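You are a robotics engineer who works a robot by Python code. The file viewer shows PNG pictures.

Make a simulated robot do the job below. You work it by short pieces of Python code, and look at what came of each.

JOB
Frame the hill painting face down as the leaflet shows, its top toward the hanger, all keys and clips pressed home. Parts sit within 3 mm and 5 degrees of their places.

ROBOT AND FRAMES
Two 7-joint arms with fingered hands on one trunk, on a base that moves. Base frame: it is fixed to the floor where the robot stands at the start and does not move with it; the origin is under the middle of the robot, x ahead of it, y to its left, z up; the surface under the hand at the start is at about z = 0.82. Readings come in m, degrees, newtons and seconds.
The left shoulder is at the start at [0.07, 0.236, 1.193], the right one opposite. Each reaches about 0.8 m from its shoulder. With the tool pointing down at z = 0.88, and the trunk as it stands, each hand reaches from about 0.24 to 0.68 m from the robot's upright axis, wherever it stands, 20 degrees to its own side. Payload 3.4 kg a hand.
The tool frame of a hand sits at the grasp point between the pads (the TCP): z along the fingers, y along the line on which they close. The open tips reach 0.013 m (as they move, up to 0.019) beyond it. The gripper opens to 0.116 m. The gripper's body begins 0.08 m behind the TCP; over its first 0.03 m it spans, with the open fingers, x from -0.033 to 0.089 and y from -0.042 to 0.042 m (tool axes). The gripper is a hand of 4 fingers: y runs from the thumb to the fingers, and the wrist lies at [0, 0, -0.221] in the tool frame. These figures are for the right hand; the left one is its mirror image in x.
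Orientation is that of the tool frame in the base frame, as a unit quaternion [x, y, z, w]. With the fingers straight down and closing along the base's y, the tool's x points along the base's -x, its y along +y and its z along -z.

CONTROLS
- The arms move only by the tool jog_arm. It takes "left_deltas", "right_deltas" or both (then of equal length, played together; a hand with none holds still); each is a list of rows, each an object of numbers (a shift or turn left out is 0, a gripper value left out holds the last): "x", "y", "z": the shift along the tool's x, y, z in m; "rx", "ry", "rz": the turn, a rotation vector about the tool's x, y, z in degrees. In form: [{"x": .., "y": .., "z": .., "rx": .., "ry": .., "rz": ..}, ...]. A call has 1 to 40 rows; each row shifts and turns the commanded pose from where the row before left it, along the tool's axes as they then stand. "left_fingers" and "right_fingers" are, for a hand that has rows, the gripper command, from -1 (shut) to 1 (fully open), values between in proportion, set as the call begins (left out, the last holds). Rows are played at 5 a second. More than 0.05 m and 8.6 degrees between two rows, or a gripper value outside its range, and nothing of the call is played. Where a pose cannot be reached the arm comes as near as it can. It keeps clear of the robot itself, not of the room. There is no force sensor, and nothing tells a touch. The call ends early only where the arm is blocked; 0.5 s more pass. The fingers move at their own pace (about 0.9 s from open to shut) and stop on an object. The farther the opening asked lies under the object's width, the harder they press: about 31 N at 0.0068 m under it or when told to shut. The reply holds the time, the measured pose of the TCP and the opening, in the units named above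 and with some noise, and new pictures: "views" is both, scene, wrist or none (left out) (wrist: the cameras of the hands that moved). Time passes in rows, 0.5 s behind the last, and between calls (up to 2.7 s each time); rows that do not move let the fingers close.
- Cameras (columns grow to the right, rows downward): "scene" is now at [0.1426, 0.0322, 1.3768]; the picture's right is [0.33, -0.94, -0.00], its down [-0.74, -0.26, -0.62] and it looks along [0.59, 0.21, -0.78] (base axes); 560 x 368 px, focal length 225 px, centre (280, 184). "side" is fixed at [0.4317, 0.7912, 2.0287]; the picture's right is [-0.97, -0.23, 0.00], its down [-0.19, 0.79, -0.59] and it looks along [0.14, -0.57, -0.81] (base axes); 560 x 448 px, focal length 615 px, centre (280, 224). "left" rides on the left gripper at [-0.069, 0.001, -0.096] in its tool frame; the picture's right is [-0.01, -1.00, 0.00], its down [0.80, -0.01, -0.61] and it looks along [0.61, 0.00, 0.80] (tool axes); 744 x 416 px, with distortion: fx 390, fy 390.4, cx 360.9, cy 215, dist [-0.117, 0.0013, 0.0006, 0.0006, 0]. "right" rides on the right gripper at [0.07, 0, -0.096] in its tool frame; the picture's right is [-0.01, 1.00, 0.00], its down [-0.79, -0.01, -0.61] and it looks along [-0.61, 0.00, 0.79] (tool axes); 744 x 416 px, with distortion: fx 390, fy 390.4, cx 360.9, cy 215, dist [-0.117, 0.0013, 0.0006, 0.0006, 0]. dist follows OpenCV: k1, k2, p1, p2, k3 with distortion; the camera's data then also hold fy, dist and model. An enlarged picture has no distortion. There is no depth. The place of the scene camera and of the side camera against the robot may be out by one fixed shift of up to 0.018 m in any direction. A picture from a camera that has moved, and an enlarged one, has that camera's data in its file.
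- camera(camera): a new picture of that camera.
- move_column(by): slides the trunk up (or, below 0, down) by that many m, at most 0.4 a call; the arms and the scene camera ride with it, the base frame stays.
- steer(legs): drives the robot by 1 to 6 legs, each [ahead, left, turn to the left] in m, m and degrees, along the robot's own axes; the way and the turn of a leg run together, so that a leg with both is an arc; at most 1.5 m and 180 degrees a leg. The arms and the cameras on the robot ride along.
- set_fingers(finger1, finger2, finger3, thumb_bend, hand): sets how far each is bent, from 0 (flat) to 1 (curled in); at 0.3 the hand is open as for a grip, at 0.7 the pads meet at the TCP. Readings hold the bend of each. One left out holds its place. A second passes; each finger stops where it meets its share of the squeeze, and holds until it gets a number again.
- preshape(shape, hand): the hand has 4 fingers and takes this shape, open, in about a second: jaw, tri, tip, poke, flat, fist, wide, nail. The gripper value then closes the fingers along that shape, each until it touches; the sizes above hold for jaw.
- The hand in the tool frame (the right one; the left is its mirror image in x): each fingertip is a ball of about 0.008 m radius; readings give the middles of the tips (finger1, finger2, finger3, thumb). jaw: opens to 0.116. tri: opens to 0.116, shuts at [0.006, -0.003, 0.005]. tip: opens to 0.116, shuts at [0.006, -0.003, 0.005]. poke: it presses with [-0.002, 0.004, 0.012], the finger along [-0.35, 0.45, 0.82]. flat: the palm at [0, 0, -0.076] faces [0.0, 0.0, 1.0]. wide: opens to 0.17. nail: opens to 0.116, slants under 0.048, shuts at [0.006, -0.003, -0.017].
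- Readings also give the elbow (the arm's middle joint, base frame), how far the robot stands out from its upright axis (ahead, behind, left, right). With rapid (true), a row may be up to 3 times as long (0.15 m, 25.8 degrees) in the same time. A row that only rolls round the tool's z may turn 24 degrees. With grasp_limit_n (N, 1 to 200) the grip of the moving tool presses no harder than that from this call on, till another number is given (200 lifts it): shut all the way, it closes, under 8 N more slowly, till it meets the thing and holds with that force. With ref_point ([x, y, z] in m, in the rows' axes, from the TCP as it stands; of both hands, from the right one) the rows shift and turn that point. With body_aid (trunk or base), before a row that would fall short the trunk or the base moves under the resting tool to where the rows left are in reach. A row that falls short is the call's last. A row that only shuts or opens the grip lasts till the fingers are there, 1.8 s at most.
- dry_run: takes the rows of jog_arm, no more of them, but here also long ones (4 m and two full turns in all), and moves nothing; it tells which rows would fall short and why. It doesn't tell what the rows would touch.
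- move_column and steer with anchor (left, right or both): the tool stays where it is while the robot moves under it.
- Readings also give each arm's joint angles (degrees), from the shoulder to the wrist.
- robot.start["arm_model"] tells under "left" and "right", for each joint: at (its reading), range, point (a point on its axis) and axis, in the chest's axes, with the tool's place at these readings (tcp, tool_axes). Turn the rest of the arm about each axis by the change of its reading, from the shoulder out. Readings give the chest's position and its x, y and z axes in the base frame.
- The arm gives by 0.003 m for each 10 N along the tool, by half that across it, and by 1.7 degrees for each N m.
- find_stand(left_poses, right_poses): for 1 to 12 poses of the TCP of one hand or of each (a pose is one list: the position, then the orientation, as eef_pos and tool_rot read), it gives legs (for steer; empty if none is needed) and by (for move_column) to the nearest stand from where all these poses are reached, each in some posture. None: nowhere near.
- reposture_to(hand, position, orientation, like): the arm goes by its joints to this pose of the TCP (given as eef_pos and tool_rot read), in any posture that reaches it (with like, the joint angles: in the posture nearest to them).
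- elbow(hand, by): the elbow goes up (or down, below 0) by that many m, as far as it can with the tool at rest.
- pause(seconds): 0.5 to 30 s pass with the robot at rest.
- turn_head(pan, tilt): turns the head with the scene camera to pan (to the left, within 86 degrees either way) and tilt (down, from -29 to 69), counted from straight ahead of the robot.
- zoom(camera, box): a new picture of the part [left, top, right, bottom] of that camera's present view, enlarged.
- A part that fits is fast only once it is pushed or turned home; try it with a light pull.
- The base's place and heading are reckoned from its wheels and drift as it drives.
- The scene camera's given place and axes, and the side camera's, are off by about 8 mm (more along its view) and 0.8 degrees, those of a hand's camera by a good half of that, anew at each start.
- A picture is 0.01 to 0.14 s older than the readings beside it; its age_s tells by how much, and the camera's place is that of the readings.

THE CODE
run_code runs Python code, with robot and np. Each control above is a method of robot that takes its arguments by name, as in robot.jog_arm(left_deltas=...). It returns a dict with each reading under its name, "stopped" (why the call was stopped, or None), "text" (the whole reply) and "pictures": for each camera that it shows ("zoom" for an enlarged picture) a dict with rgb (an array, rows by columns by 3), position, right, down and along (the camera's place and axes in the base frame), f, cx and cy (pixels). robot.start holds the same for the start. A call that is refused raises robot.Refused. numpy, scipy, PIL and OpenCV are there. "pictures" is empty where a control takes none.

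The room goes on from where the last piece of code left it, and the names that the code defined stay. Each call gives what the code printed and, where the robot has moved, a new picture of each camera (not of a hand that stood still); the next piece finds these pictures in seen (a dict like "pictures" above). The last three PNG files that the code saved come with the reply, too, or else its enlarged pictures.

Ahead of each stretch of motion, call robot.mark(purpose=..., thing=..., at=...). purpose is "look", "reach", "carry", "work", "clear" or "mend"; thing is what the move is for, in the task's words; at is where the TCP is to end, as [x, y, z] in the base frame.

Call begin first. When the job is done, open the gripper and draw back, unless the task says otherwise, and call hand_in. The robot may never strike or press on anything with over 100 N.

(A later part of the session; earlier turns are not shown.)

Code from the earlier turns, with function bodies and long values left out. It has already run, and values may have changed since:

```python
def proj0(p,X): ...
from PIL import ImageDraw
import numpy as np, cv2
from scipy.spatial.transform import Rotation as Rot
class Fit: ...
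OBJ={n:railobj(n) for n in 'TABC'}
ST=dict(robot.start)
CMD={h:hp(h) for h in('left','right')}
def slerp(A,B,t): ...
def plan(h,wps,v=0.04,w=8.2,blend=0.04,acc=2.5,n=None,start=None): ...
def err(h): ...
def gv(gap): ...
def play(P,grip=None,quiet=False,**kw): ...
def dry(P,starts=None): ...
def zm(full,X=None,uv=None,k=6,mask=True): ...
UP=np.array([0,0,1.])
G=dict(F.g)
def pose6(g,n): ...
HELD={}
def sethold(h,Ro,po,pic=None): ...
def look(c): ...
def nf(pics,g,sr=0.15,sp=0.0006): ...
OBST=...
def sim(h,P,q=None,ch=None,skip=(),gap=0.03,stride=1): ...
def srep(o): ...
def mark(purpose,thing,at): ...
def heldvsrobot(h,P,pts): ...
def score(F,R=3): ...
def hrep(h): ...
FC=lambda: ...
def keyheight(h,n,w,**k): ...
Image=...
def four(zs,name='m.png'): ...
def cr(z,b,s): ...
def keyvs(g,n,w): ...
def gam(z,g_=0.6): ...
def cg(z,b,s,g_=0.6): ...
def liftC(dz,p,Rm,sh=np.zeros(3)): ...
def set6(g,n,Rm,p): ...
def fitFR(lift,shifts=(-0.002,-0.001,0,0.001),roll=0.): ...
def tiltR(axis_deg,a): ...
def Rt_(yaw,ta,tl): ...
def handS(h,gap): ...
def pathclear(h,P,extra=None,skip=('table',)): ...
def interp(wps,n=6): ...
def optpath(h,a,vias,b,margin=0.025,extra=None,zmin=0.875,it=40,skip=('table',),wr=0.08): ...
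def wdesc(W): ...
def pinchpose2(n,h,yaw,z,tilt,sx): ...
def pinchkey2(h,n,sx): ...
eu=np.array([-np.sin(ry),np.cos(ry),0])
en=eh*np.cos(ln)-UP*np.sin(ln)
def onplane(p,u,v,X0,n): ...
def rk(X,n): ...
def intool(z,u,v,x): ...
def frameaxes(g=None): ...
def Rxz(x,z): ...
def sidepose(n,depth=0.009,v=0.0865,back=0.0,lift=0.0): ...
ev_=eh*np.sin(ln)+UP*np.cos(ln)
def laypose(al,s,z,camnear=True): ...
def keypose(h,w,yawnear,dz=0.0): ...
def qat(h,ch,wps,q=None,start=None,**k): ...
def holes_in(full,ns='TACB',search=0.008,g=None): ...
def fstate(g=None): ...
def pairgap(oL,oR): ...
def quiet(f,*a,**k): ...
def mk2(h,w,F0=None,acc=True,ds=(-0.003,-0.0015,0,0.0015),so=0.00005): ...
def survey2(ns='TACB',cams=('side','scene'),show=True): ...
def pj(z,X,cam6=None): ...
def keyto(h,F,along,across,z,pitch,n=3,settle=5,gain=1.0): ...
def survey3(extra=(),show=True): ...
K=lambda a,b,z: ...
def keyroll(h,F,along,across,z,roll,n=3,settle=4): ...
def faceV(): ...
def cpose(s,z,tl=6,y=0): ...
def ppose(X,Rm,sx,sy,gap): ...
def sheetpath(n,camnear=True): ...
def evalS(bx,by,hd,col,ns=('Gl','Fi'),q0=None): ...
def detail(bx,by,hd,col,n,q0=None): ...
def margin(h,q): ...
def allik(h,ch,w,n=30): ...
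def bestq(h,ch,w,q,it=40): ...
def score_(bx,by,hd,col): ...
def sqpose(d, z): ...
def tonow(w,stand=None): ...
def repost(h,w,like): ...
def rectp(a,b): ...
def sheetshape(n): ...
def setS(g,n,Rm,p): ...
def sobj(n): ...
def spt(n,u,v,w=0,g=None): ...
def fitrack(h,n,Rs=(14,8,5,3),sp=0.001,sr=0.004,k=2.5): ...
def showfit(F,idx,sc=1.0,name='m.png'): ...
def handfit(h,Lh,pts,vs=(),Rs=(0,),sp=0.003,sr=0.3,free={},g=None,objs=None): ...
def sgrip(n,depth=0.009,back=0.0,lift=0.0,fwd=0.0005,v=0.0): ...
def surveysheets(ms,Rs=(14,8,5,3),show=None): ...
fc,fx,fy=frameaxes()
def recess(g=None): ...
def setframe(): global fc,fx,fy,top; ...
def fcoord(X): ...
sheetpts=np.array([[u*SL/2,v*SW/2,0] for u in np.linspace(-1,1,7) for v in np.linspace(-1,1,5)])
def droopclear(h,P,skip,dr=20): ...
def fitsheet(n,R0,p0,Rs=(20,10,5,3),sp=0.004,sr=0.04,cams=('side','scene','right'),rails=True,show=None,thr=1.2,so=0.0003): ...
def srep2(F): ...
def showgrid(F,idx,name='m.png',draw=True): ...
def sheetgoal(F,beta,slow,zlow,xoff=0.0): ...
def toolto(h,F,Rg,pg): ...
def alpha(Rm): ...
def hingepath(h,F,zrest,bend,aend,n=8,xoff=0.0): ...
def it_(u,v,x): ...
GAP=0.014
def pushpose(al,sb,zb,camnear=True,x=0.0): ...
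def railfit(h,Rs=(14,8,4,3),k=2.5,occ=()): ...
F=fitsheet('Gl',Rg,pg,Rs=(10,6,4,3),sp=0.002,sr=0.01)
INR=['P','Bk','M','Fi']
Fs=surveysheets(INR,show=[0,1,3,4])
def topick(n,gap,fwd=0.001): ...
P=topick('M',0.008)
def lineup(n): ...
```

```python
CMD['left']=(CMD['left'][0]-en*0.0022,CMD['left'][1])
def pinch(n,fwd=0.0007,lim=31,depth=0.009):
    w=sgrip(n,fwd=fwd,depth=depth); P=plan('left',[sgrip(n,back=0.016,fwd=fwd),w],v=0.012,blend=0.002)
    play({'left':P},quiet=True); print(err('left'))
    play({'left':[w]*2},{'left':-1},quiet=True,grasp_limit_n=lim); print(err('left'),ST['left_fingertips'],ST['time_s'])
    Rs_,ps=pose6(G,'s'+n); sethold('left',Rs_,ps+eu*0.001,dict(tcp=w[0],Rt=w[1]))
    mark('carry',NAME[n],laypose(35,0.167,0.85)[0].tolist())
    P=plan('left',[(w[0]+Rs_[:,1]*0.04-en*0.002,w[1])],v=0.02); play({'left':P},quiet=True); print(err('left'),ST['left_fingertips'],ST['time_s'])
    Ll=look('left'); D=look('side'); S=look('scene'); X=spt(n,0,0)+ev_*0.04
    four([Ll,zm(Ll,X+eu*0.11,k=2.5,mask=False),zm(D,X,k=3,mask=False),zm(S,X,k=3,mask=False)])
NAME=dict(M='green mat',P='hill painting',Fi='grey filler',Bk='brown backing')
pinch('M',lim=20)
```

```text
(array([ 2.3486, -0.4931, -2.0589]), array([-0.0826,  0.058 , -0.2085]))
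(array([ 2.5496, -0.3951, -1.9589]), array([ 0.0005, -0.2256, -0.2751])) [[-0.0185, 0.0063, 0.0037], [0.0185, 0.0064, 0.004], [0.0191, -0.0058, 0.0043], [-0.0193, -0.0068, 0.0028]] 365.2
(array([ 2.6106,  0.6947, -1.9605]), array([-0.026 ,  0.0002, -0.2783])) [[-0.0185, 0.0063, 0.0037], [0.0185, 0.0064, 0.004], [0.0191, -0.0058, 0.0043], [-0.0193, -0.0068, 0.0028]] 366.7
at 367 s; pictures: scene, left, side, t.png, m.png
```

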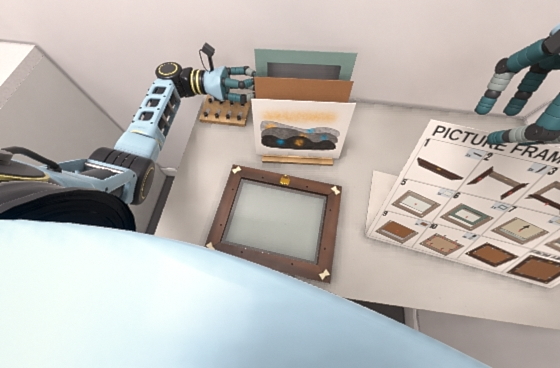

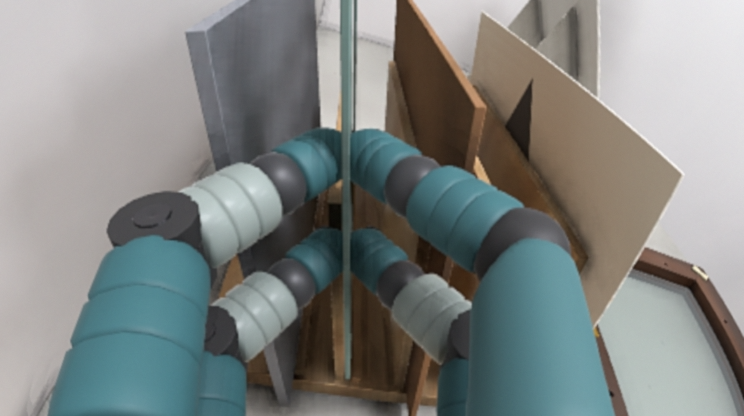

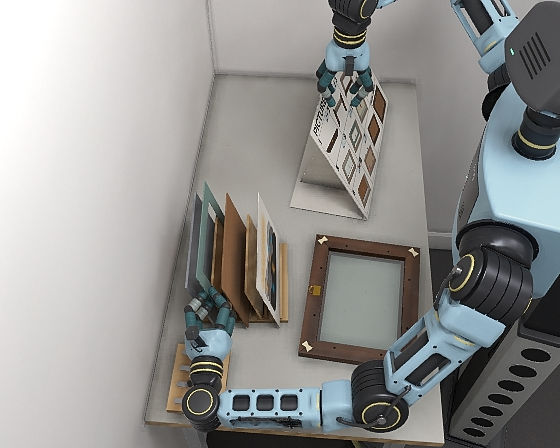

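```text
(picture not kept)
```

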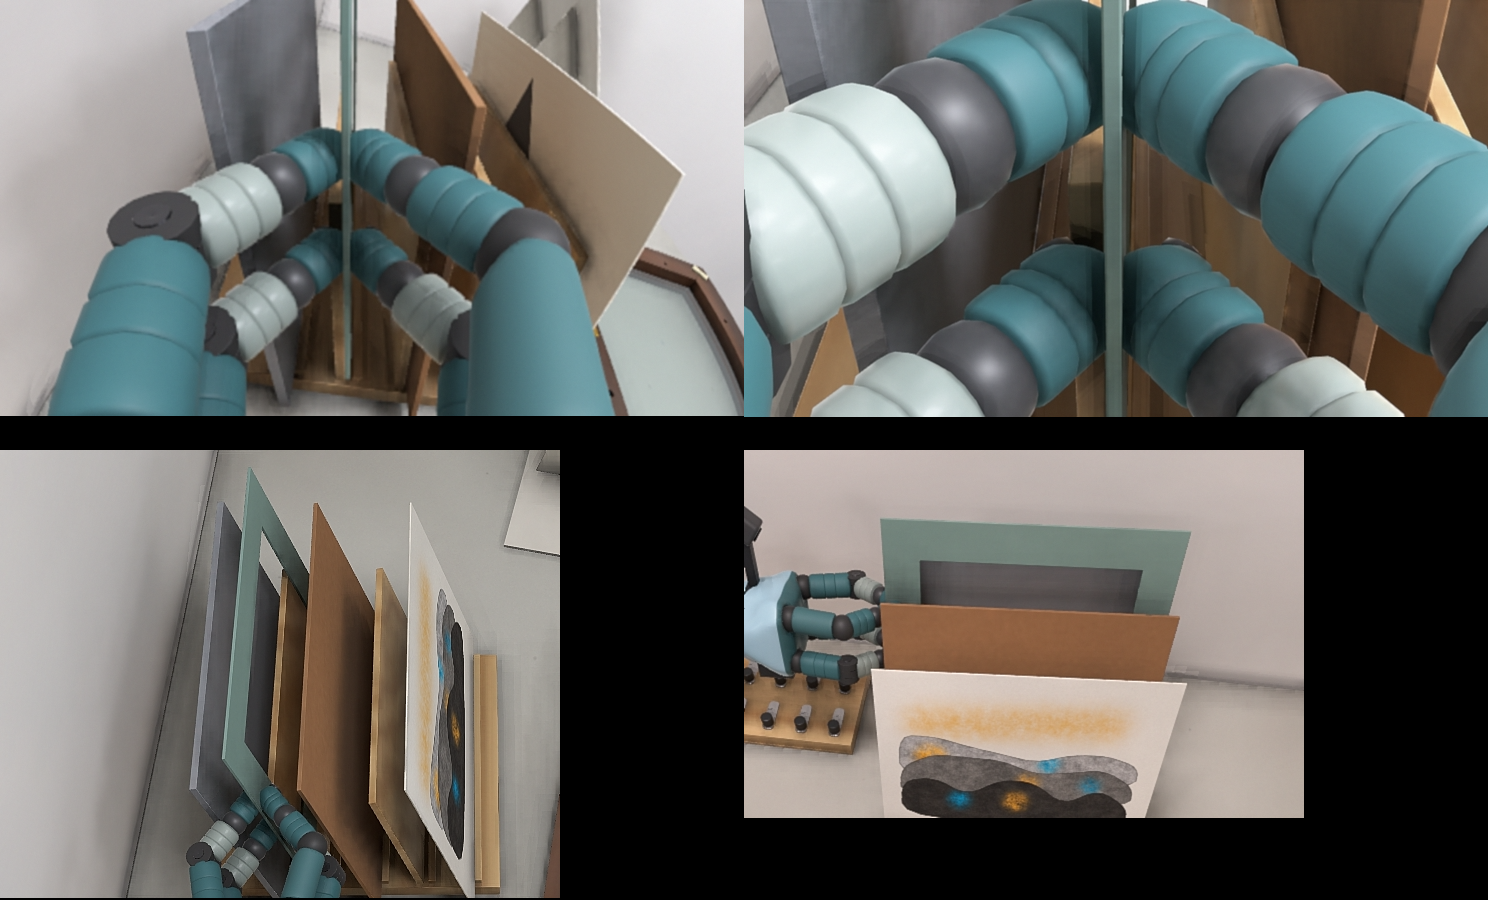

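```python
def laygoal(n,beta,slow,zlow,camnear=True):
    class _F: pass
    F=_F(); F.n=n; F.R=np.stack([fy,-fx,UP],1) if camnear else np.stack([fy,fx,-UP],1); return sheetgoal(F,beta,slow,zlow)
def carry(n,droop=1.0,zl=0.010,beta=17):
    p,Rm=CMD['left']; Rs_=pose6(G,'s'+n)[0]; up=(p+Rs_[:,1]*0.15-en*0.002,Rm); Rg,pg=laygoal(n,beta,-0.060,zl)
    Rh,ph=HELD['left']; dR=Rot.from_rotvec([np.radians(droop),0,0]).as_matrix(); Rt_=Rg@(dR@Rh).T; end=(pg-Rt_@dR@ph,Rt_)
    ov=(end[0]+UP*0.05+fx*0.012,Rot.from_rotvec(fx*np.radians(-4)).as_matrix()@end[1]); mid=(np.array([0.555,0.248,1.11]),slerp(Rm,ov[1],0.4))
    P=plan('left',[up,mid,ov,end],v=0.038,w=8,blend=0.03); sk=('s'+n,)
    print(len(P),droopclear('left',P,sk,droop+3),heldvsrobot('left',P,sheetpts),srep(sim('left',P,gap=0.002,skip=sk)),dry({'left':P})); return P,(Rg,pg)
P,goal=carry('M')
```

```text
21 {'sP': 0.019, 'sBk': 0.018, 'sFi': 0.026, 'wall': 0.044, 'table': 0.02} (0.143, 0.078) ({'e': 0.0, 'lim': 0.215, 'sP': 0.045, 'sBk': 0.014, 'sFi': 0.013, 'wall': 0.026, 'table': 0.049}, [-31.0, 5.0, 40.0, 116.0, 97.0, -114.0, -94.0]) every row is in reach
at 367 s; pictures: scene, side
```

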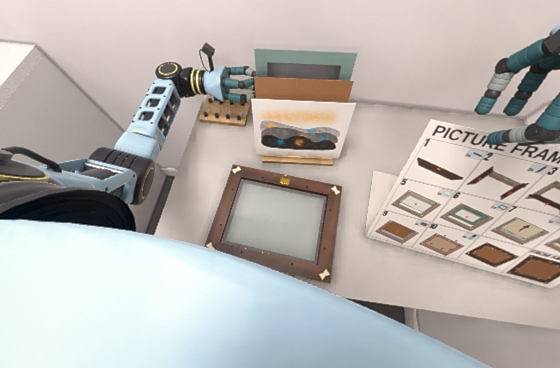

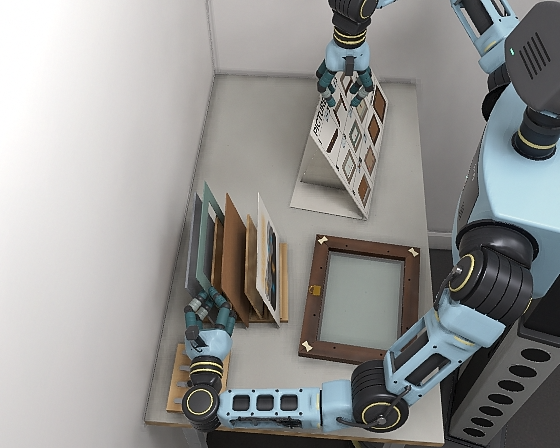

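```python
play({'left':P+[P[-1]]},quiet=True); print(err('left'),ST['left_fingertips'],ST['left_joint angles'],ST['time_s'])
INR=['P','Bk','Fi']; OBST.pop('sM',None)
F=fitsheet('M',*goal,Rs=(24,12,6,4,3),sp=0.003,sr=0.02,show=[0,1,2,3,4,5,6,8,9])
```

```text
(array([ 3.0507, -0.8028,  0.8775]), array([0.028 , 0.0817, 0.1901])) [[-0.0185, 0.0063, 0.0037], [0.0185, 0.0064, 0.004], [0.0191, -0.0058, 0.0043], [-0.0193, -0.0068, 0.0028]] [-40.4, 17.7, 33.5, 115.7, 106.7, -99.5, -96.2] 371.6
{'NL': [-85.2, 164.1, 78.6], 'FL': [87.8, 163.6, 78.5], 'NR': [-86.0, -57.9, 7.8], 'FR': [87.0, -58.4, 7.6]} slope 17.7 yaw -0.19 roll -0.04
   [('si', 118, 0.38), ('si', 135, 0.52), ('si', 92, 0.61), ('si', 108, 1.75), ('sc', 124, 0.99), ('sc', 114, 0.54), ('sc', 107, 1.71), ('sc', 100, 1.34), ('ri', 70, 0.49), ('ri', 62, 0.95), ('ri', 97, 1.71), ('ri', 99, 0.66)]
at 372 s; pictures: scene, left, side, t.png, m.png
```

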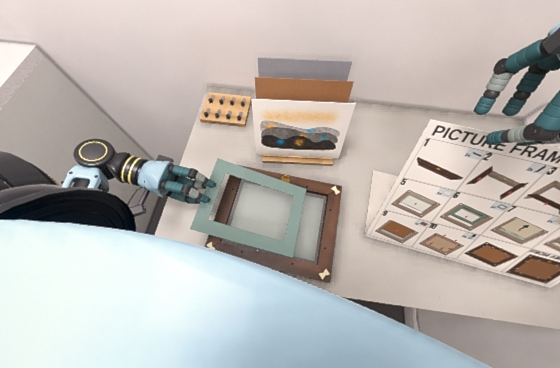

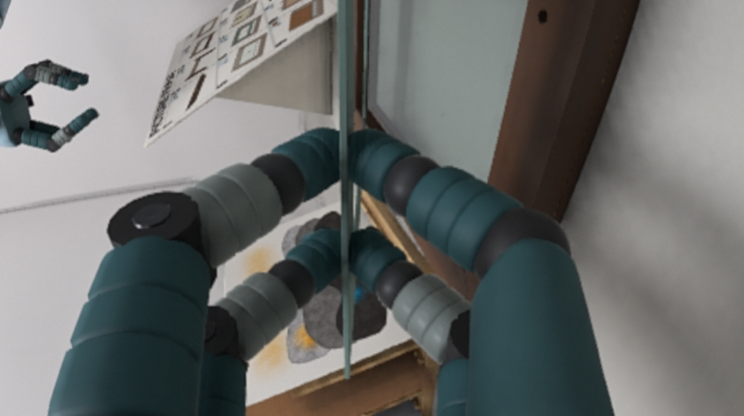

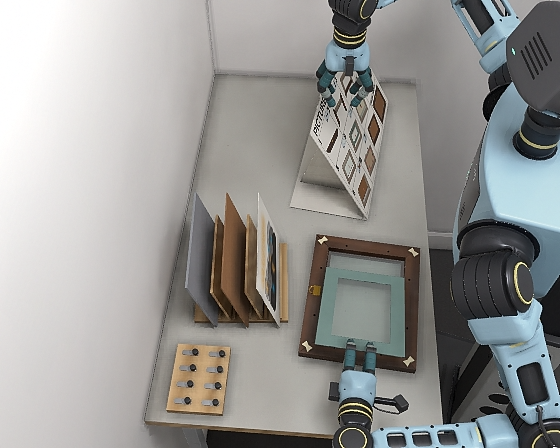

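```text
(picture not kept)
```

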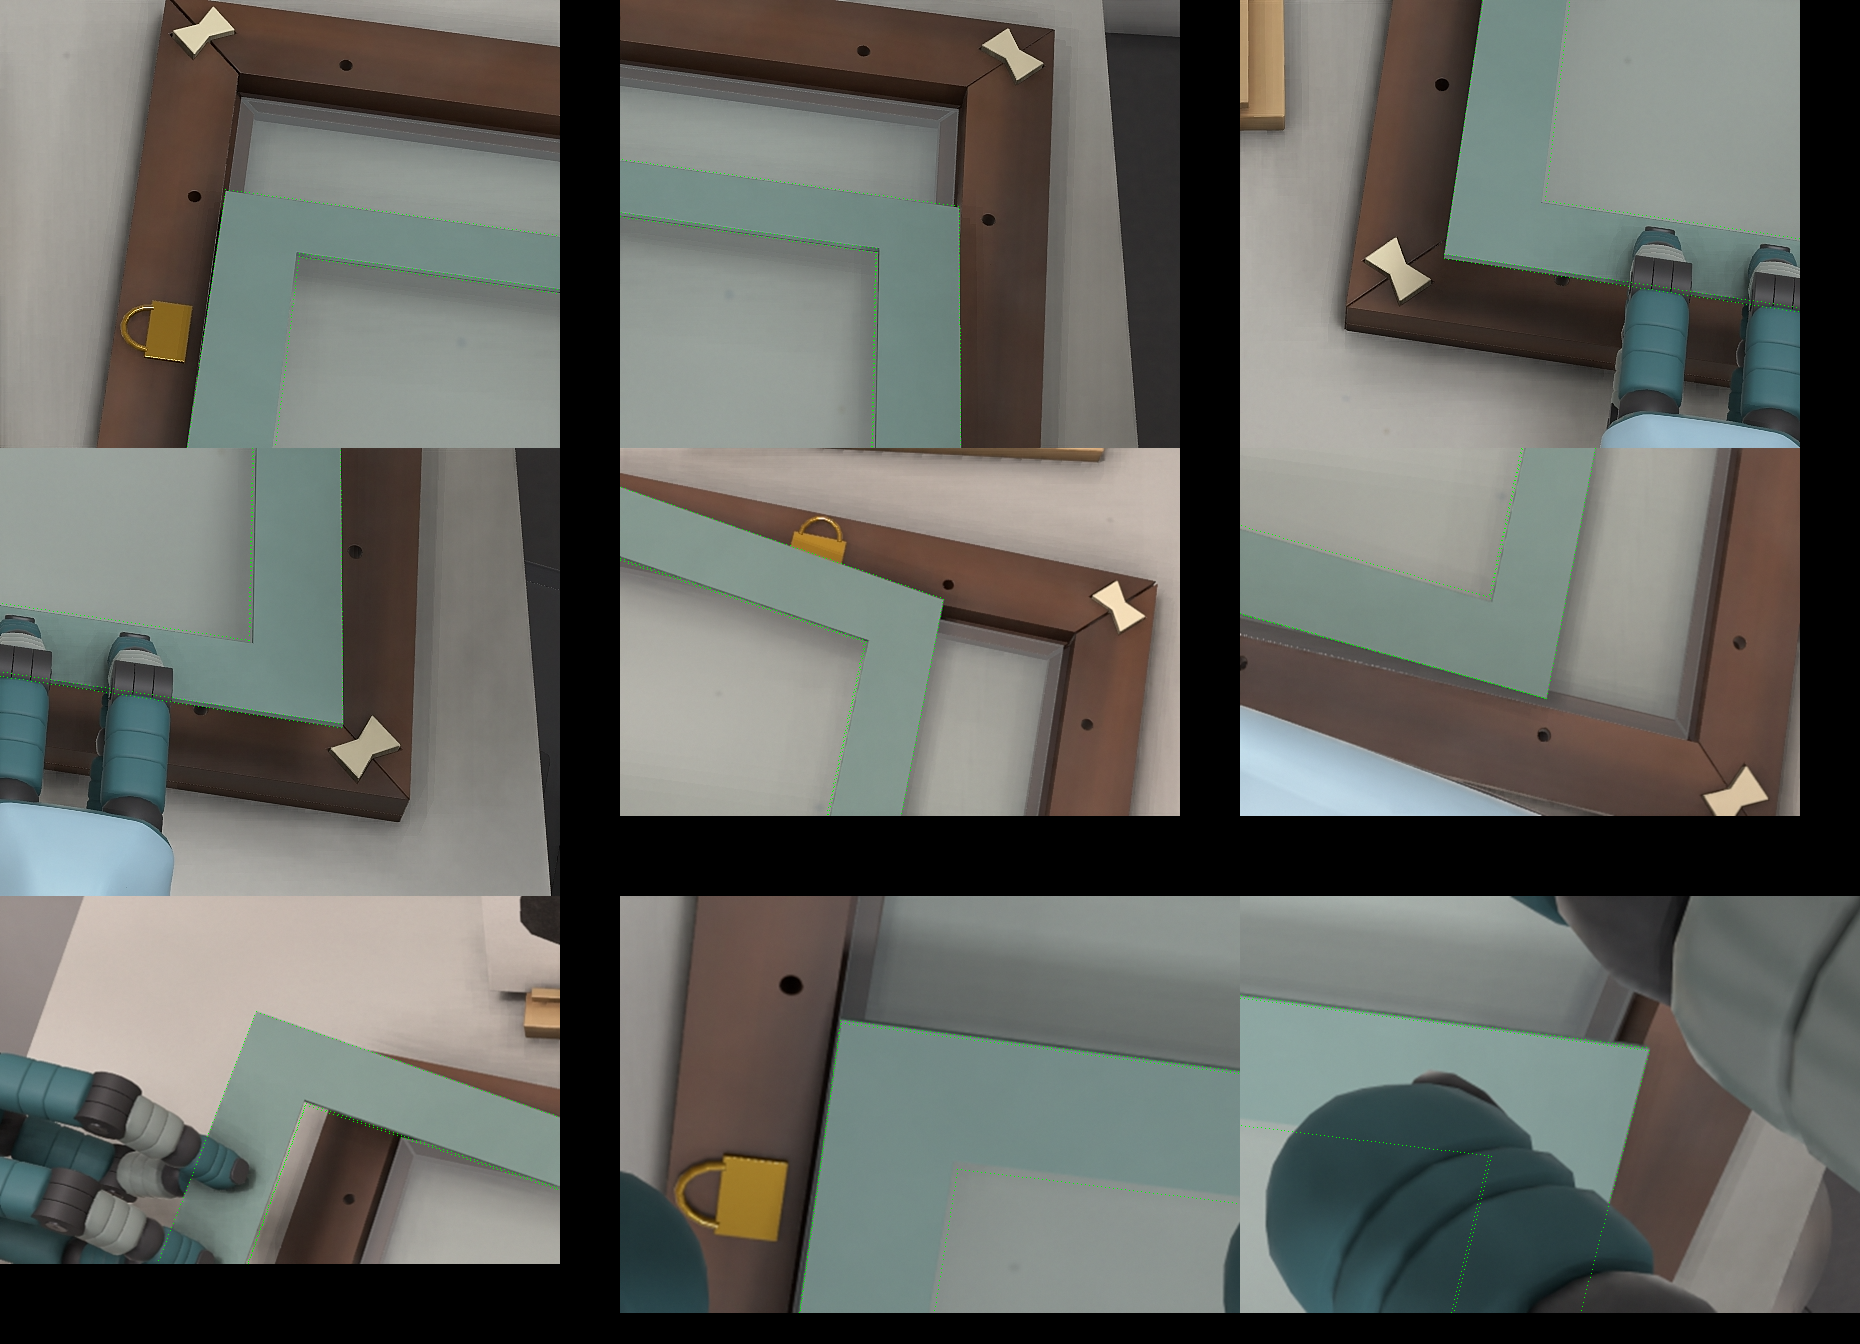

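```python
def setdown(n,F,zrest,zend=0.007,lim=6):
    bend=np.degrees(np.arcsin((zend-zrest)/0.224)); w0,P2,goal=hingepath('left',F,zrest-0.0002,bend,35,n=7)
    P1=plan('left',[w0],v=0.010); r=dry({'left':P1+P2}); print(fcoord(P2[-1][0]),r); assert 'every row' in r
    play({'left':P1},quiet=True); print(err('left'))
    play({'left':P2},quiet=True,grasp_limit_n=lim); print(err('left'),ST['left_fingertips'],ST['time_s'])
    return fitsheet(n,*goal,Rs=(14,8,4,3),sp=0.002,sr=0.01,show=[0,1,2,3,4,5,6,7,8])
F=setdown('M',F,-0.0116)
```

```text
[ -1.2 166.9   9.4] every row is in reach
(array([ 1.339 , -2.0411,  0.2237]), array([-0.13  , -0.0429, -0.0068]))
(array([ 2.8711, -0.8188, -0.1954]), array([0.0151, 0.0831, 0.224 ])) [[-0.0185, 0.0063, 0.0037], [0.0185, 0.0064, 0.004], [0.0188, -0.0076, 0.0045], [-0.0188, -0.0089, 0.0048]] 374.9
{'NL': [-87.1, 172.5, 6.6], 'FL': [85.9, 173.0, 6.6], 'NR': [-86.6, -59.9, -9.9], 'FR': [86.4, -59.4, -9.9]} slope 4.1 yaw 0.14 roll -0.02
   [('si', 116, 0.14), ('si', 133, 0.32), ('si', 71, 1.21), ('si', 80, 1.54), ('sc', 130, 0.95), ('sc', 113, 0.86), ('sc', 123, 1.03), ('sc', 117, 1.43), ('ri', 60, 0.26), ('ri', 48, 0.15), ('ri', 115, 0.45), ('ri', 118, 0.35)]
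at 375 s; pictures: scene, left, side, t.png, m.png
```

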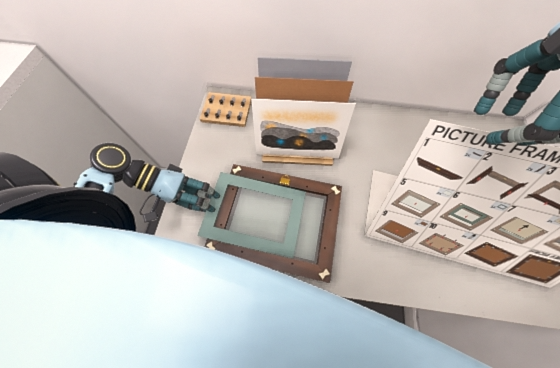

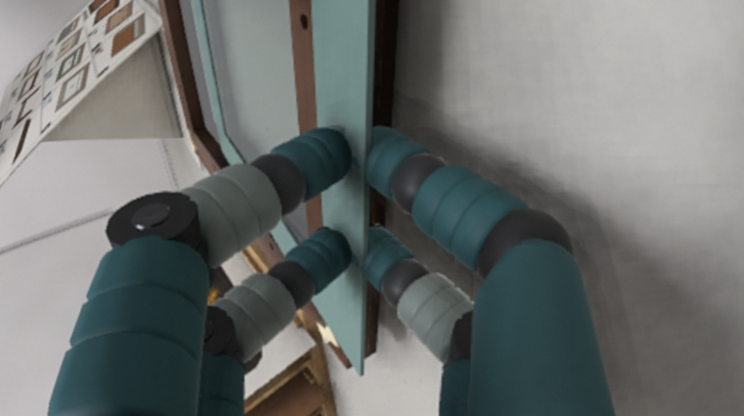

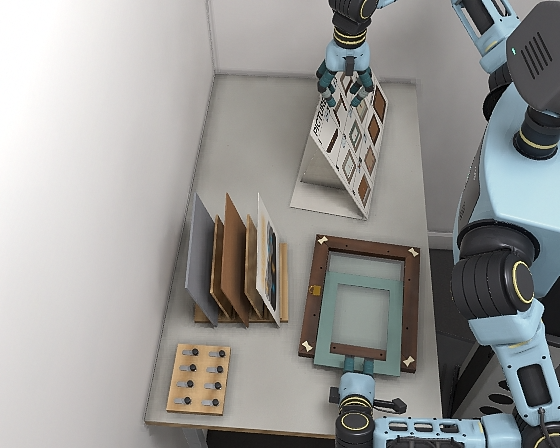

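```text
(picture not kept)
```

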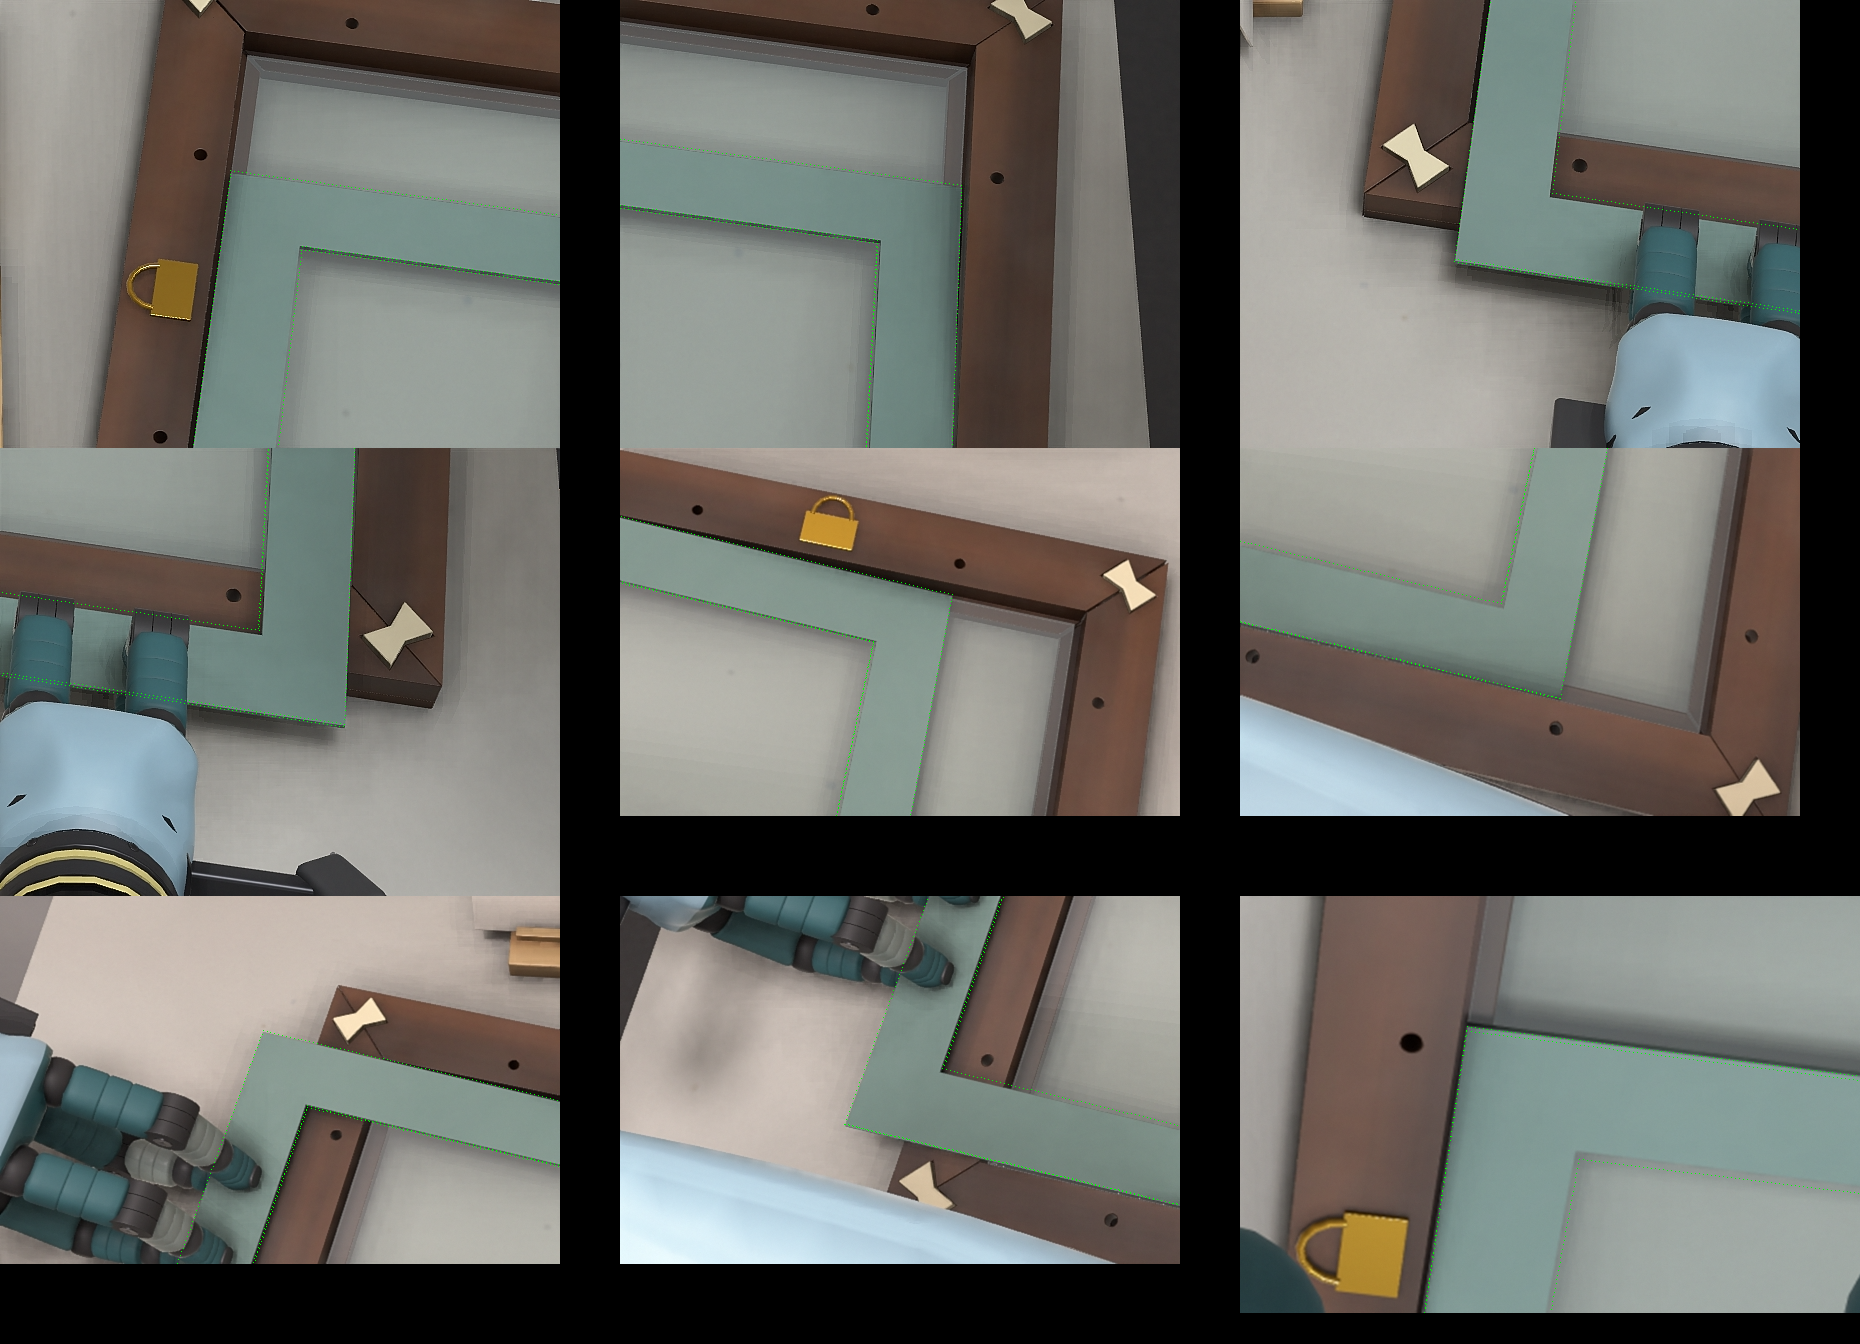

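```python
g2=dict(F.g); Rg,pg=sheetgoal(F,4.55,-0.0600,-0.0116); setS(g2,'M',Rg,pg)
F2=Fit(g2,{'sMpx':0.002,'sMpy':0.002,'sMpz':0.002,'sMrx':0.01,'sMry':0.01,'sMrz':0.01},F.objs,F.views); F2.run((3,2,2),step=8,thr=1.2); F2.n='M'; F2.vs=F.vs; F2.R,F2.p=pose6(F2.g,'sM'); srep2(F2); print(score(F),score(F2))
W=Image.new('RGB',(1800,1200))
for j,i in enumerate((0,4,8)):
    z=F.vs[i][0]; u,v=proj0(F.pic(z,F.g),spt('M',-1,-1,1,F.g))[0]; b=(int(u)-50,int(v)-50,int(u)+50,int(v)+50)
    for r_,FF in enumerate((F,F2)):
        im=Image.fromarray(cg(z,b,6,0.7)); d=ImageDraw.Draw(im); q=FF.pic(z,FF.g)
        for w_,col in((1,(255,0,0)),(-1,(0,0,255))):
            for t in np.linspace(0,0.12,25):
                for X in(spt('M',-1+t,-1,w_,FF.g),spt('M',-1,-1+t*1.3,w_,FF.g)):
                    a=(proj0(q,X)[0]-b[:2]+0.5)*6; d.ellipse([a[0]-1,a[1]-1,a[0]+1,a[1]+1],fill=col)
        W.paste(im,(600*j,600*r_))
W.save('m.png')
```

```text
{'NL': [-87.0, 172.0, 7.3], 'FL': [86.0, 172.3, 7.4], 'NR': [-86.6, -60.3, -11.1], 'FR': [86.4, -60.0, -11.0]} slope 4.5 yaw 0.11 roll 0.02
   [('si', 114, 0.22), ('si', 126, 0.46), ('si', 59, 0.67), ('si', 64, 1.25), ('sc', 126, 0.77), ('sc', 106, 0.7), ('sc', 99, 0.8), ('sc', 88, 1.42), ('ri', 102, 0.27), ('ri', 82, 0.21), ('ri', 100, 0.27), ('ri', 88, 0.27)]
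632.4860314741696 666.7208186249655
at 375 s; pictures: m.png
```

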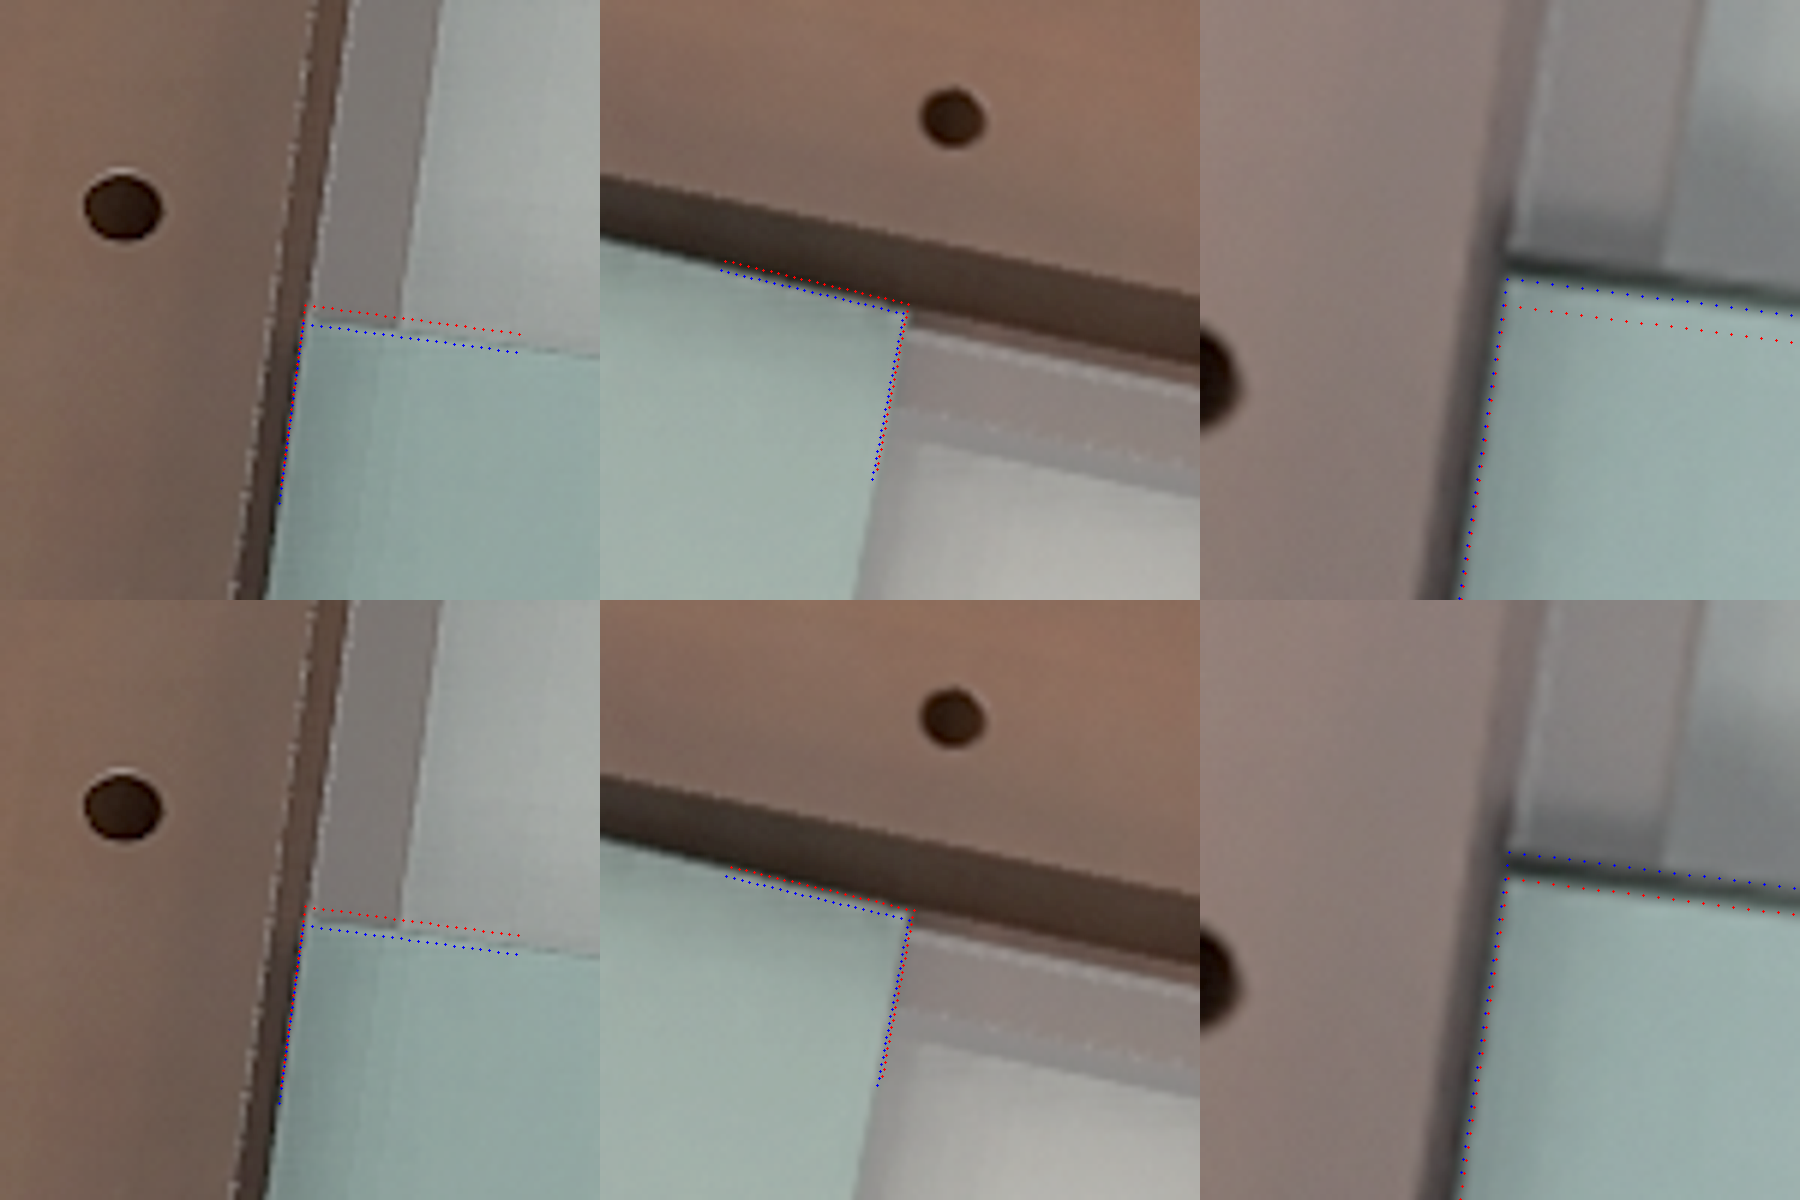

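```python
def letgo(n,al=48,camnear=True,zb=0.0088):
    p,Rm=CMD['left']; pp=lambda a,s,z:pushpose(a,s,z,camnear,x=(p-fc)@fx)
    P=[(p,Rm),pp(37,0.177,-0.0062),pp(41,0.183,-0.002),pp((41+al)/2+0.5,0.1845,0.005),pp(al,0.183,zb),pp(al,0.183,zb)]
    mark('work',NAME[n]+' (slide into the frame)',pp(al,0.1215,zb)[0].tolist())
    play({'left':P},{'left':gv(GAP)},quiet=True,grasp_limit_n=20); print(err('left'),ST['left_fingertips'])
    return P
letgo('M')
Rg,pg=sheetgoal(F,3.75,-0.060,-0.0116); setS(G,'M',Rg,pg)
Fh=railfit('left',occ=['sM']); four([np.array(Fh.draw(z,n_+['sM'],scale=1)) for z,n_ in Fh.vs])
T=np.array(ST['left_fingertips']); print('lower balls',[fcoord(Fh.t+Fh.Rt@T[i]).tolist() for i in(2,3)])
```

```text
(array([ 2.9151,  0.5252, -1.7247]), array([-0.0223, -0.0948,  0.1365])) [[-0.0186, 0.0153, 0.0055], [0.019, 0.0146, 0.0048], [0.0186, -0.0155, 0.0034], [-0.0194, -0.0162, 0.0051]]
true-cmd [ 1.68  1.03 -1.66] [0.07 0.09 0.17] true-read [-1.23  0.5   0.07] [0.09 0.18 0.04] [('le', 'T', 11, 0.29), ('le', 'A', 12, 0.13), ('le', 'T', 38, 0.38), ('le', 'A', 24, 0.67), ('le', 'T', 39, 0.57), ('le', 'A', 31, 0.55), ('le', 'T', 67, 0.42), ('le', 'A', 7, 0.29), ('le', 'C', 24, 0.41), ('le', 'T', 51, 0.28), ('le', 'A', 11, 0.1), ('le', 'C', 84, 0.32)]
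lower balls [[19.1, 185.4, 8.0], [-18.9, 184.7, 6.3]]
at 377 s; pictures: scene, left, side, t.png, m.png
```

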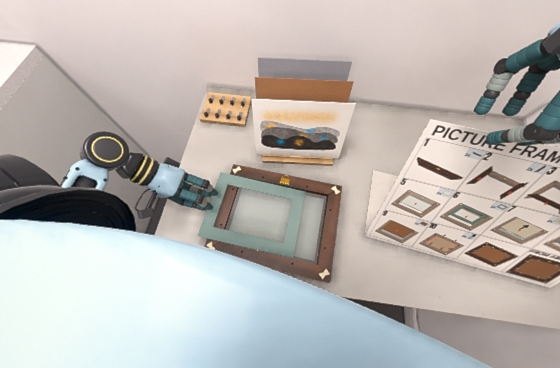

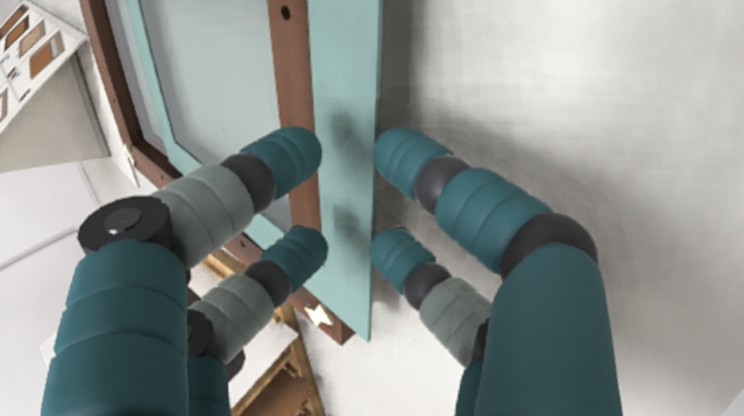

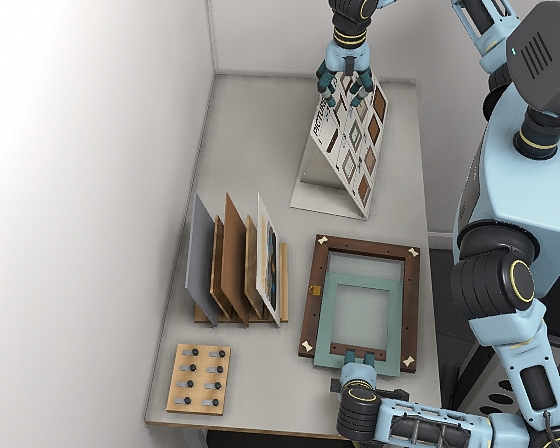

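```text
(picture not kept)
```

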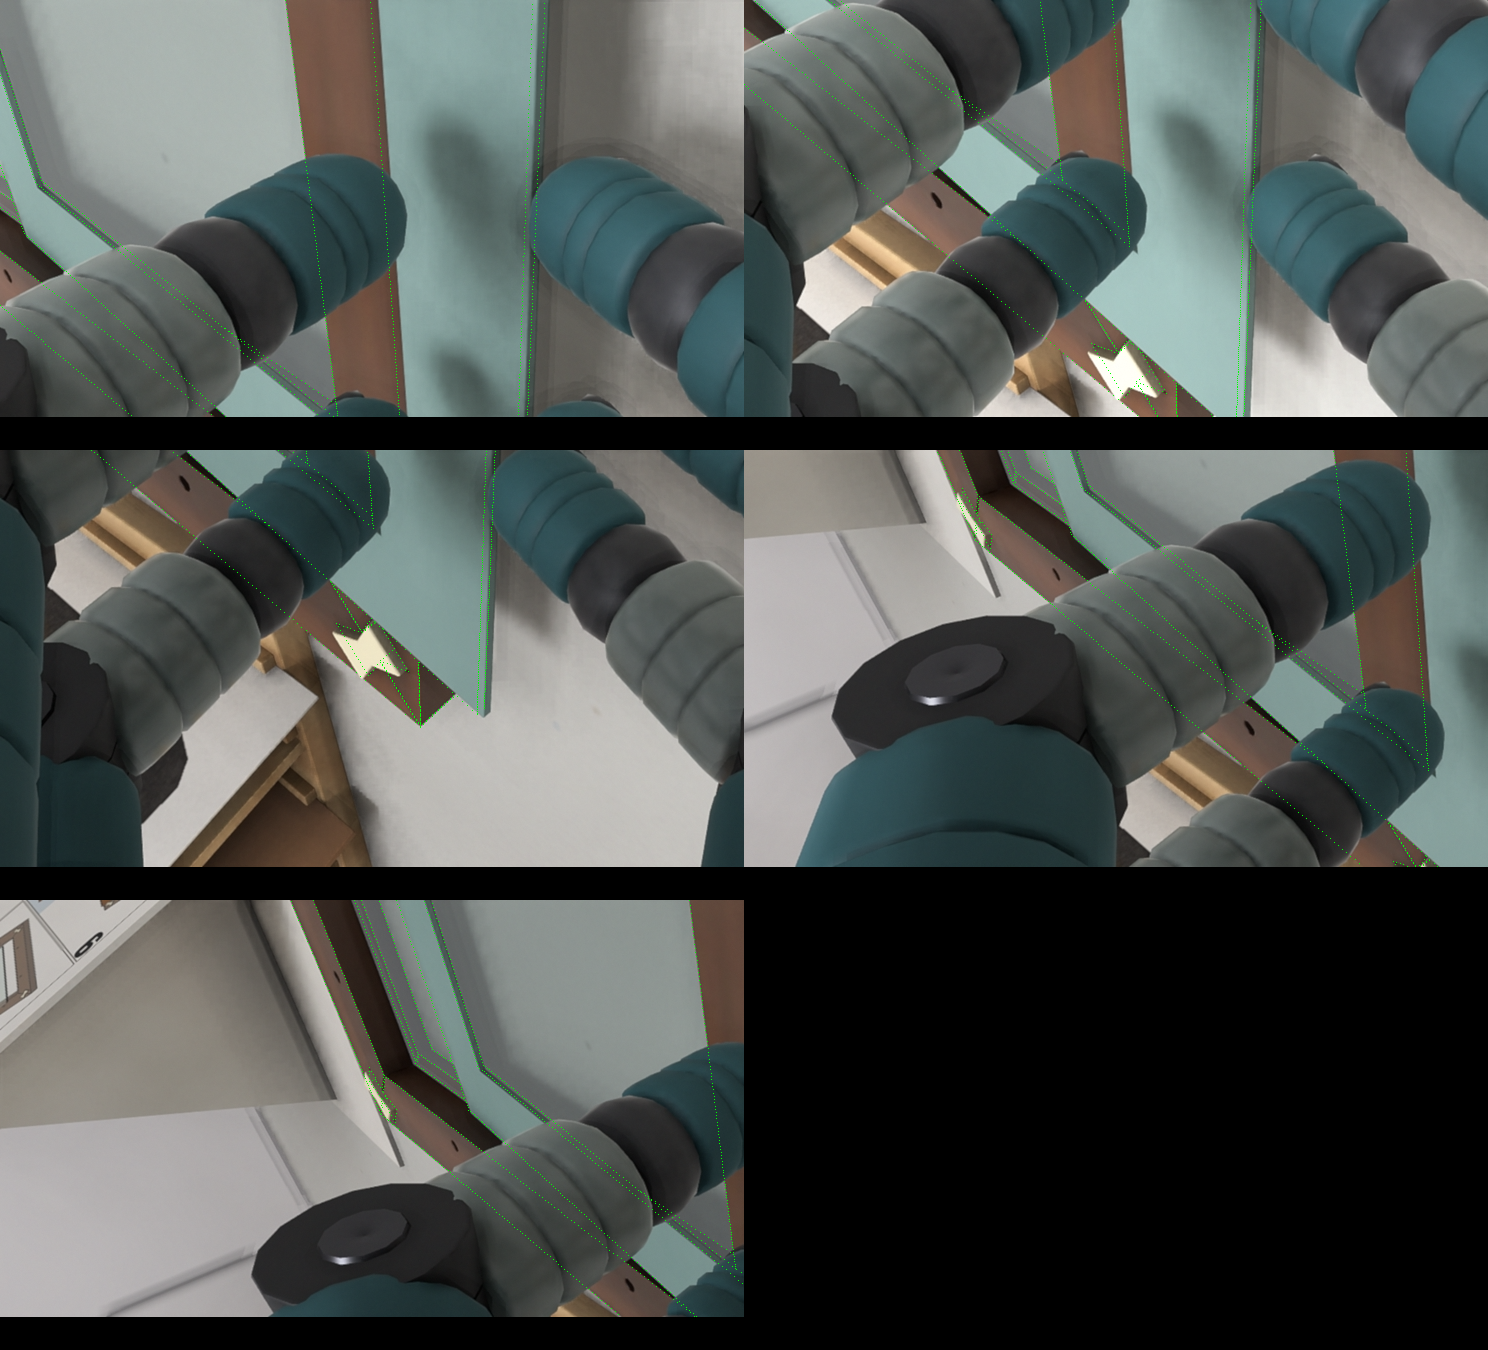

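```python
def slidein(n,Fh,al=48,camnear=True,zb=0.0087,send=0.1215):
    CMD['left']=(Fh.t,Fh.Rt); Pp=plan('left',[pushpose(al,0.176,zb,camnear),pushpose(al,send,zb,camnear)],v=0.013,acc=3,blend=0.003)
    play({'left':Pp},quiet=True); print(err('left'),ST['left_fingertips'],ST['left_joint angles'])
def flatcheck(n,zu,camnear=True):
    Rg,pg=laygoal(n,0,-0.1155,zu,camnear); F=fitsheet(n,Rg,pg,Rs=(5,3,2),sp=[0.002,0.002,0.0005],sr=[0.004,0.004,0.01]); showgrid(F,range(9),draw=False); return F
slidein('M',Fh); F=flatcheck('M',-0.0116)
```

```text
(array([ 1.2299, -2.3074, -1.1247]), array([-0.0223, -0.0948,  0.1365])) [[-0.0186, 0.0153, 0.0055], [0.019, 0.0146, 0.0048], [0.0186, -0.0155, 0.0034], [-0.0194, -0.0162, 0.0051]] [-44.6, 20.5, 19.2, 135.5, 69.2, -85.5, -79.3]
{'NL': [-86.7, 117.4, -11.6], 'FL': [86.3, 117.7, -11.2], 'NR': [-86.3, -115.6, -9.3], 'FR': [86.7, -115.3, -8.9]} slope -0.6 yaw 0.11 roll 0.14
   [('si', 98, 0.44), ('si', 132, 0.37), ('si', 35, 1.4), ('si', 53, 0.39), ('sc', 125, 0.42), ('sc', 100, 0.6), ('sc', 128, 0.19), ('sc', 117, 0.57), ('ri', 33, 0.41), ('ri', 33, 0.93), ('ri', 111, 0.7), ('ri', 96, 0.22)]
at 379 s; pictures: scene, left, side, t.png, m.png
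```

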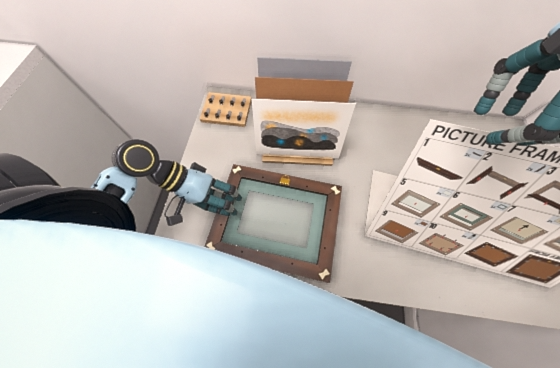

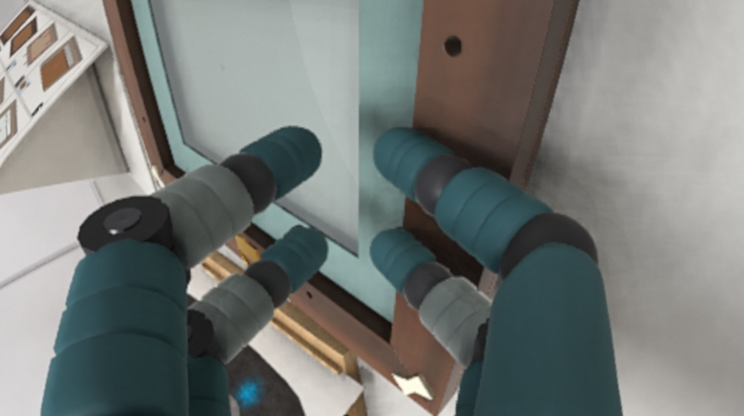

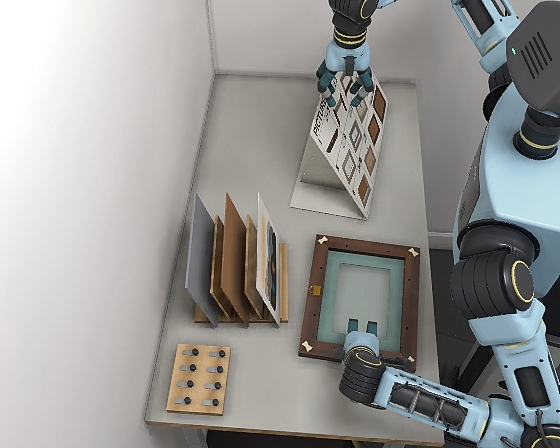

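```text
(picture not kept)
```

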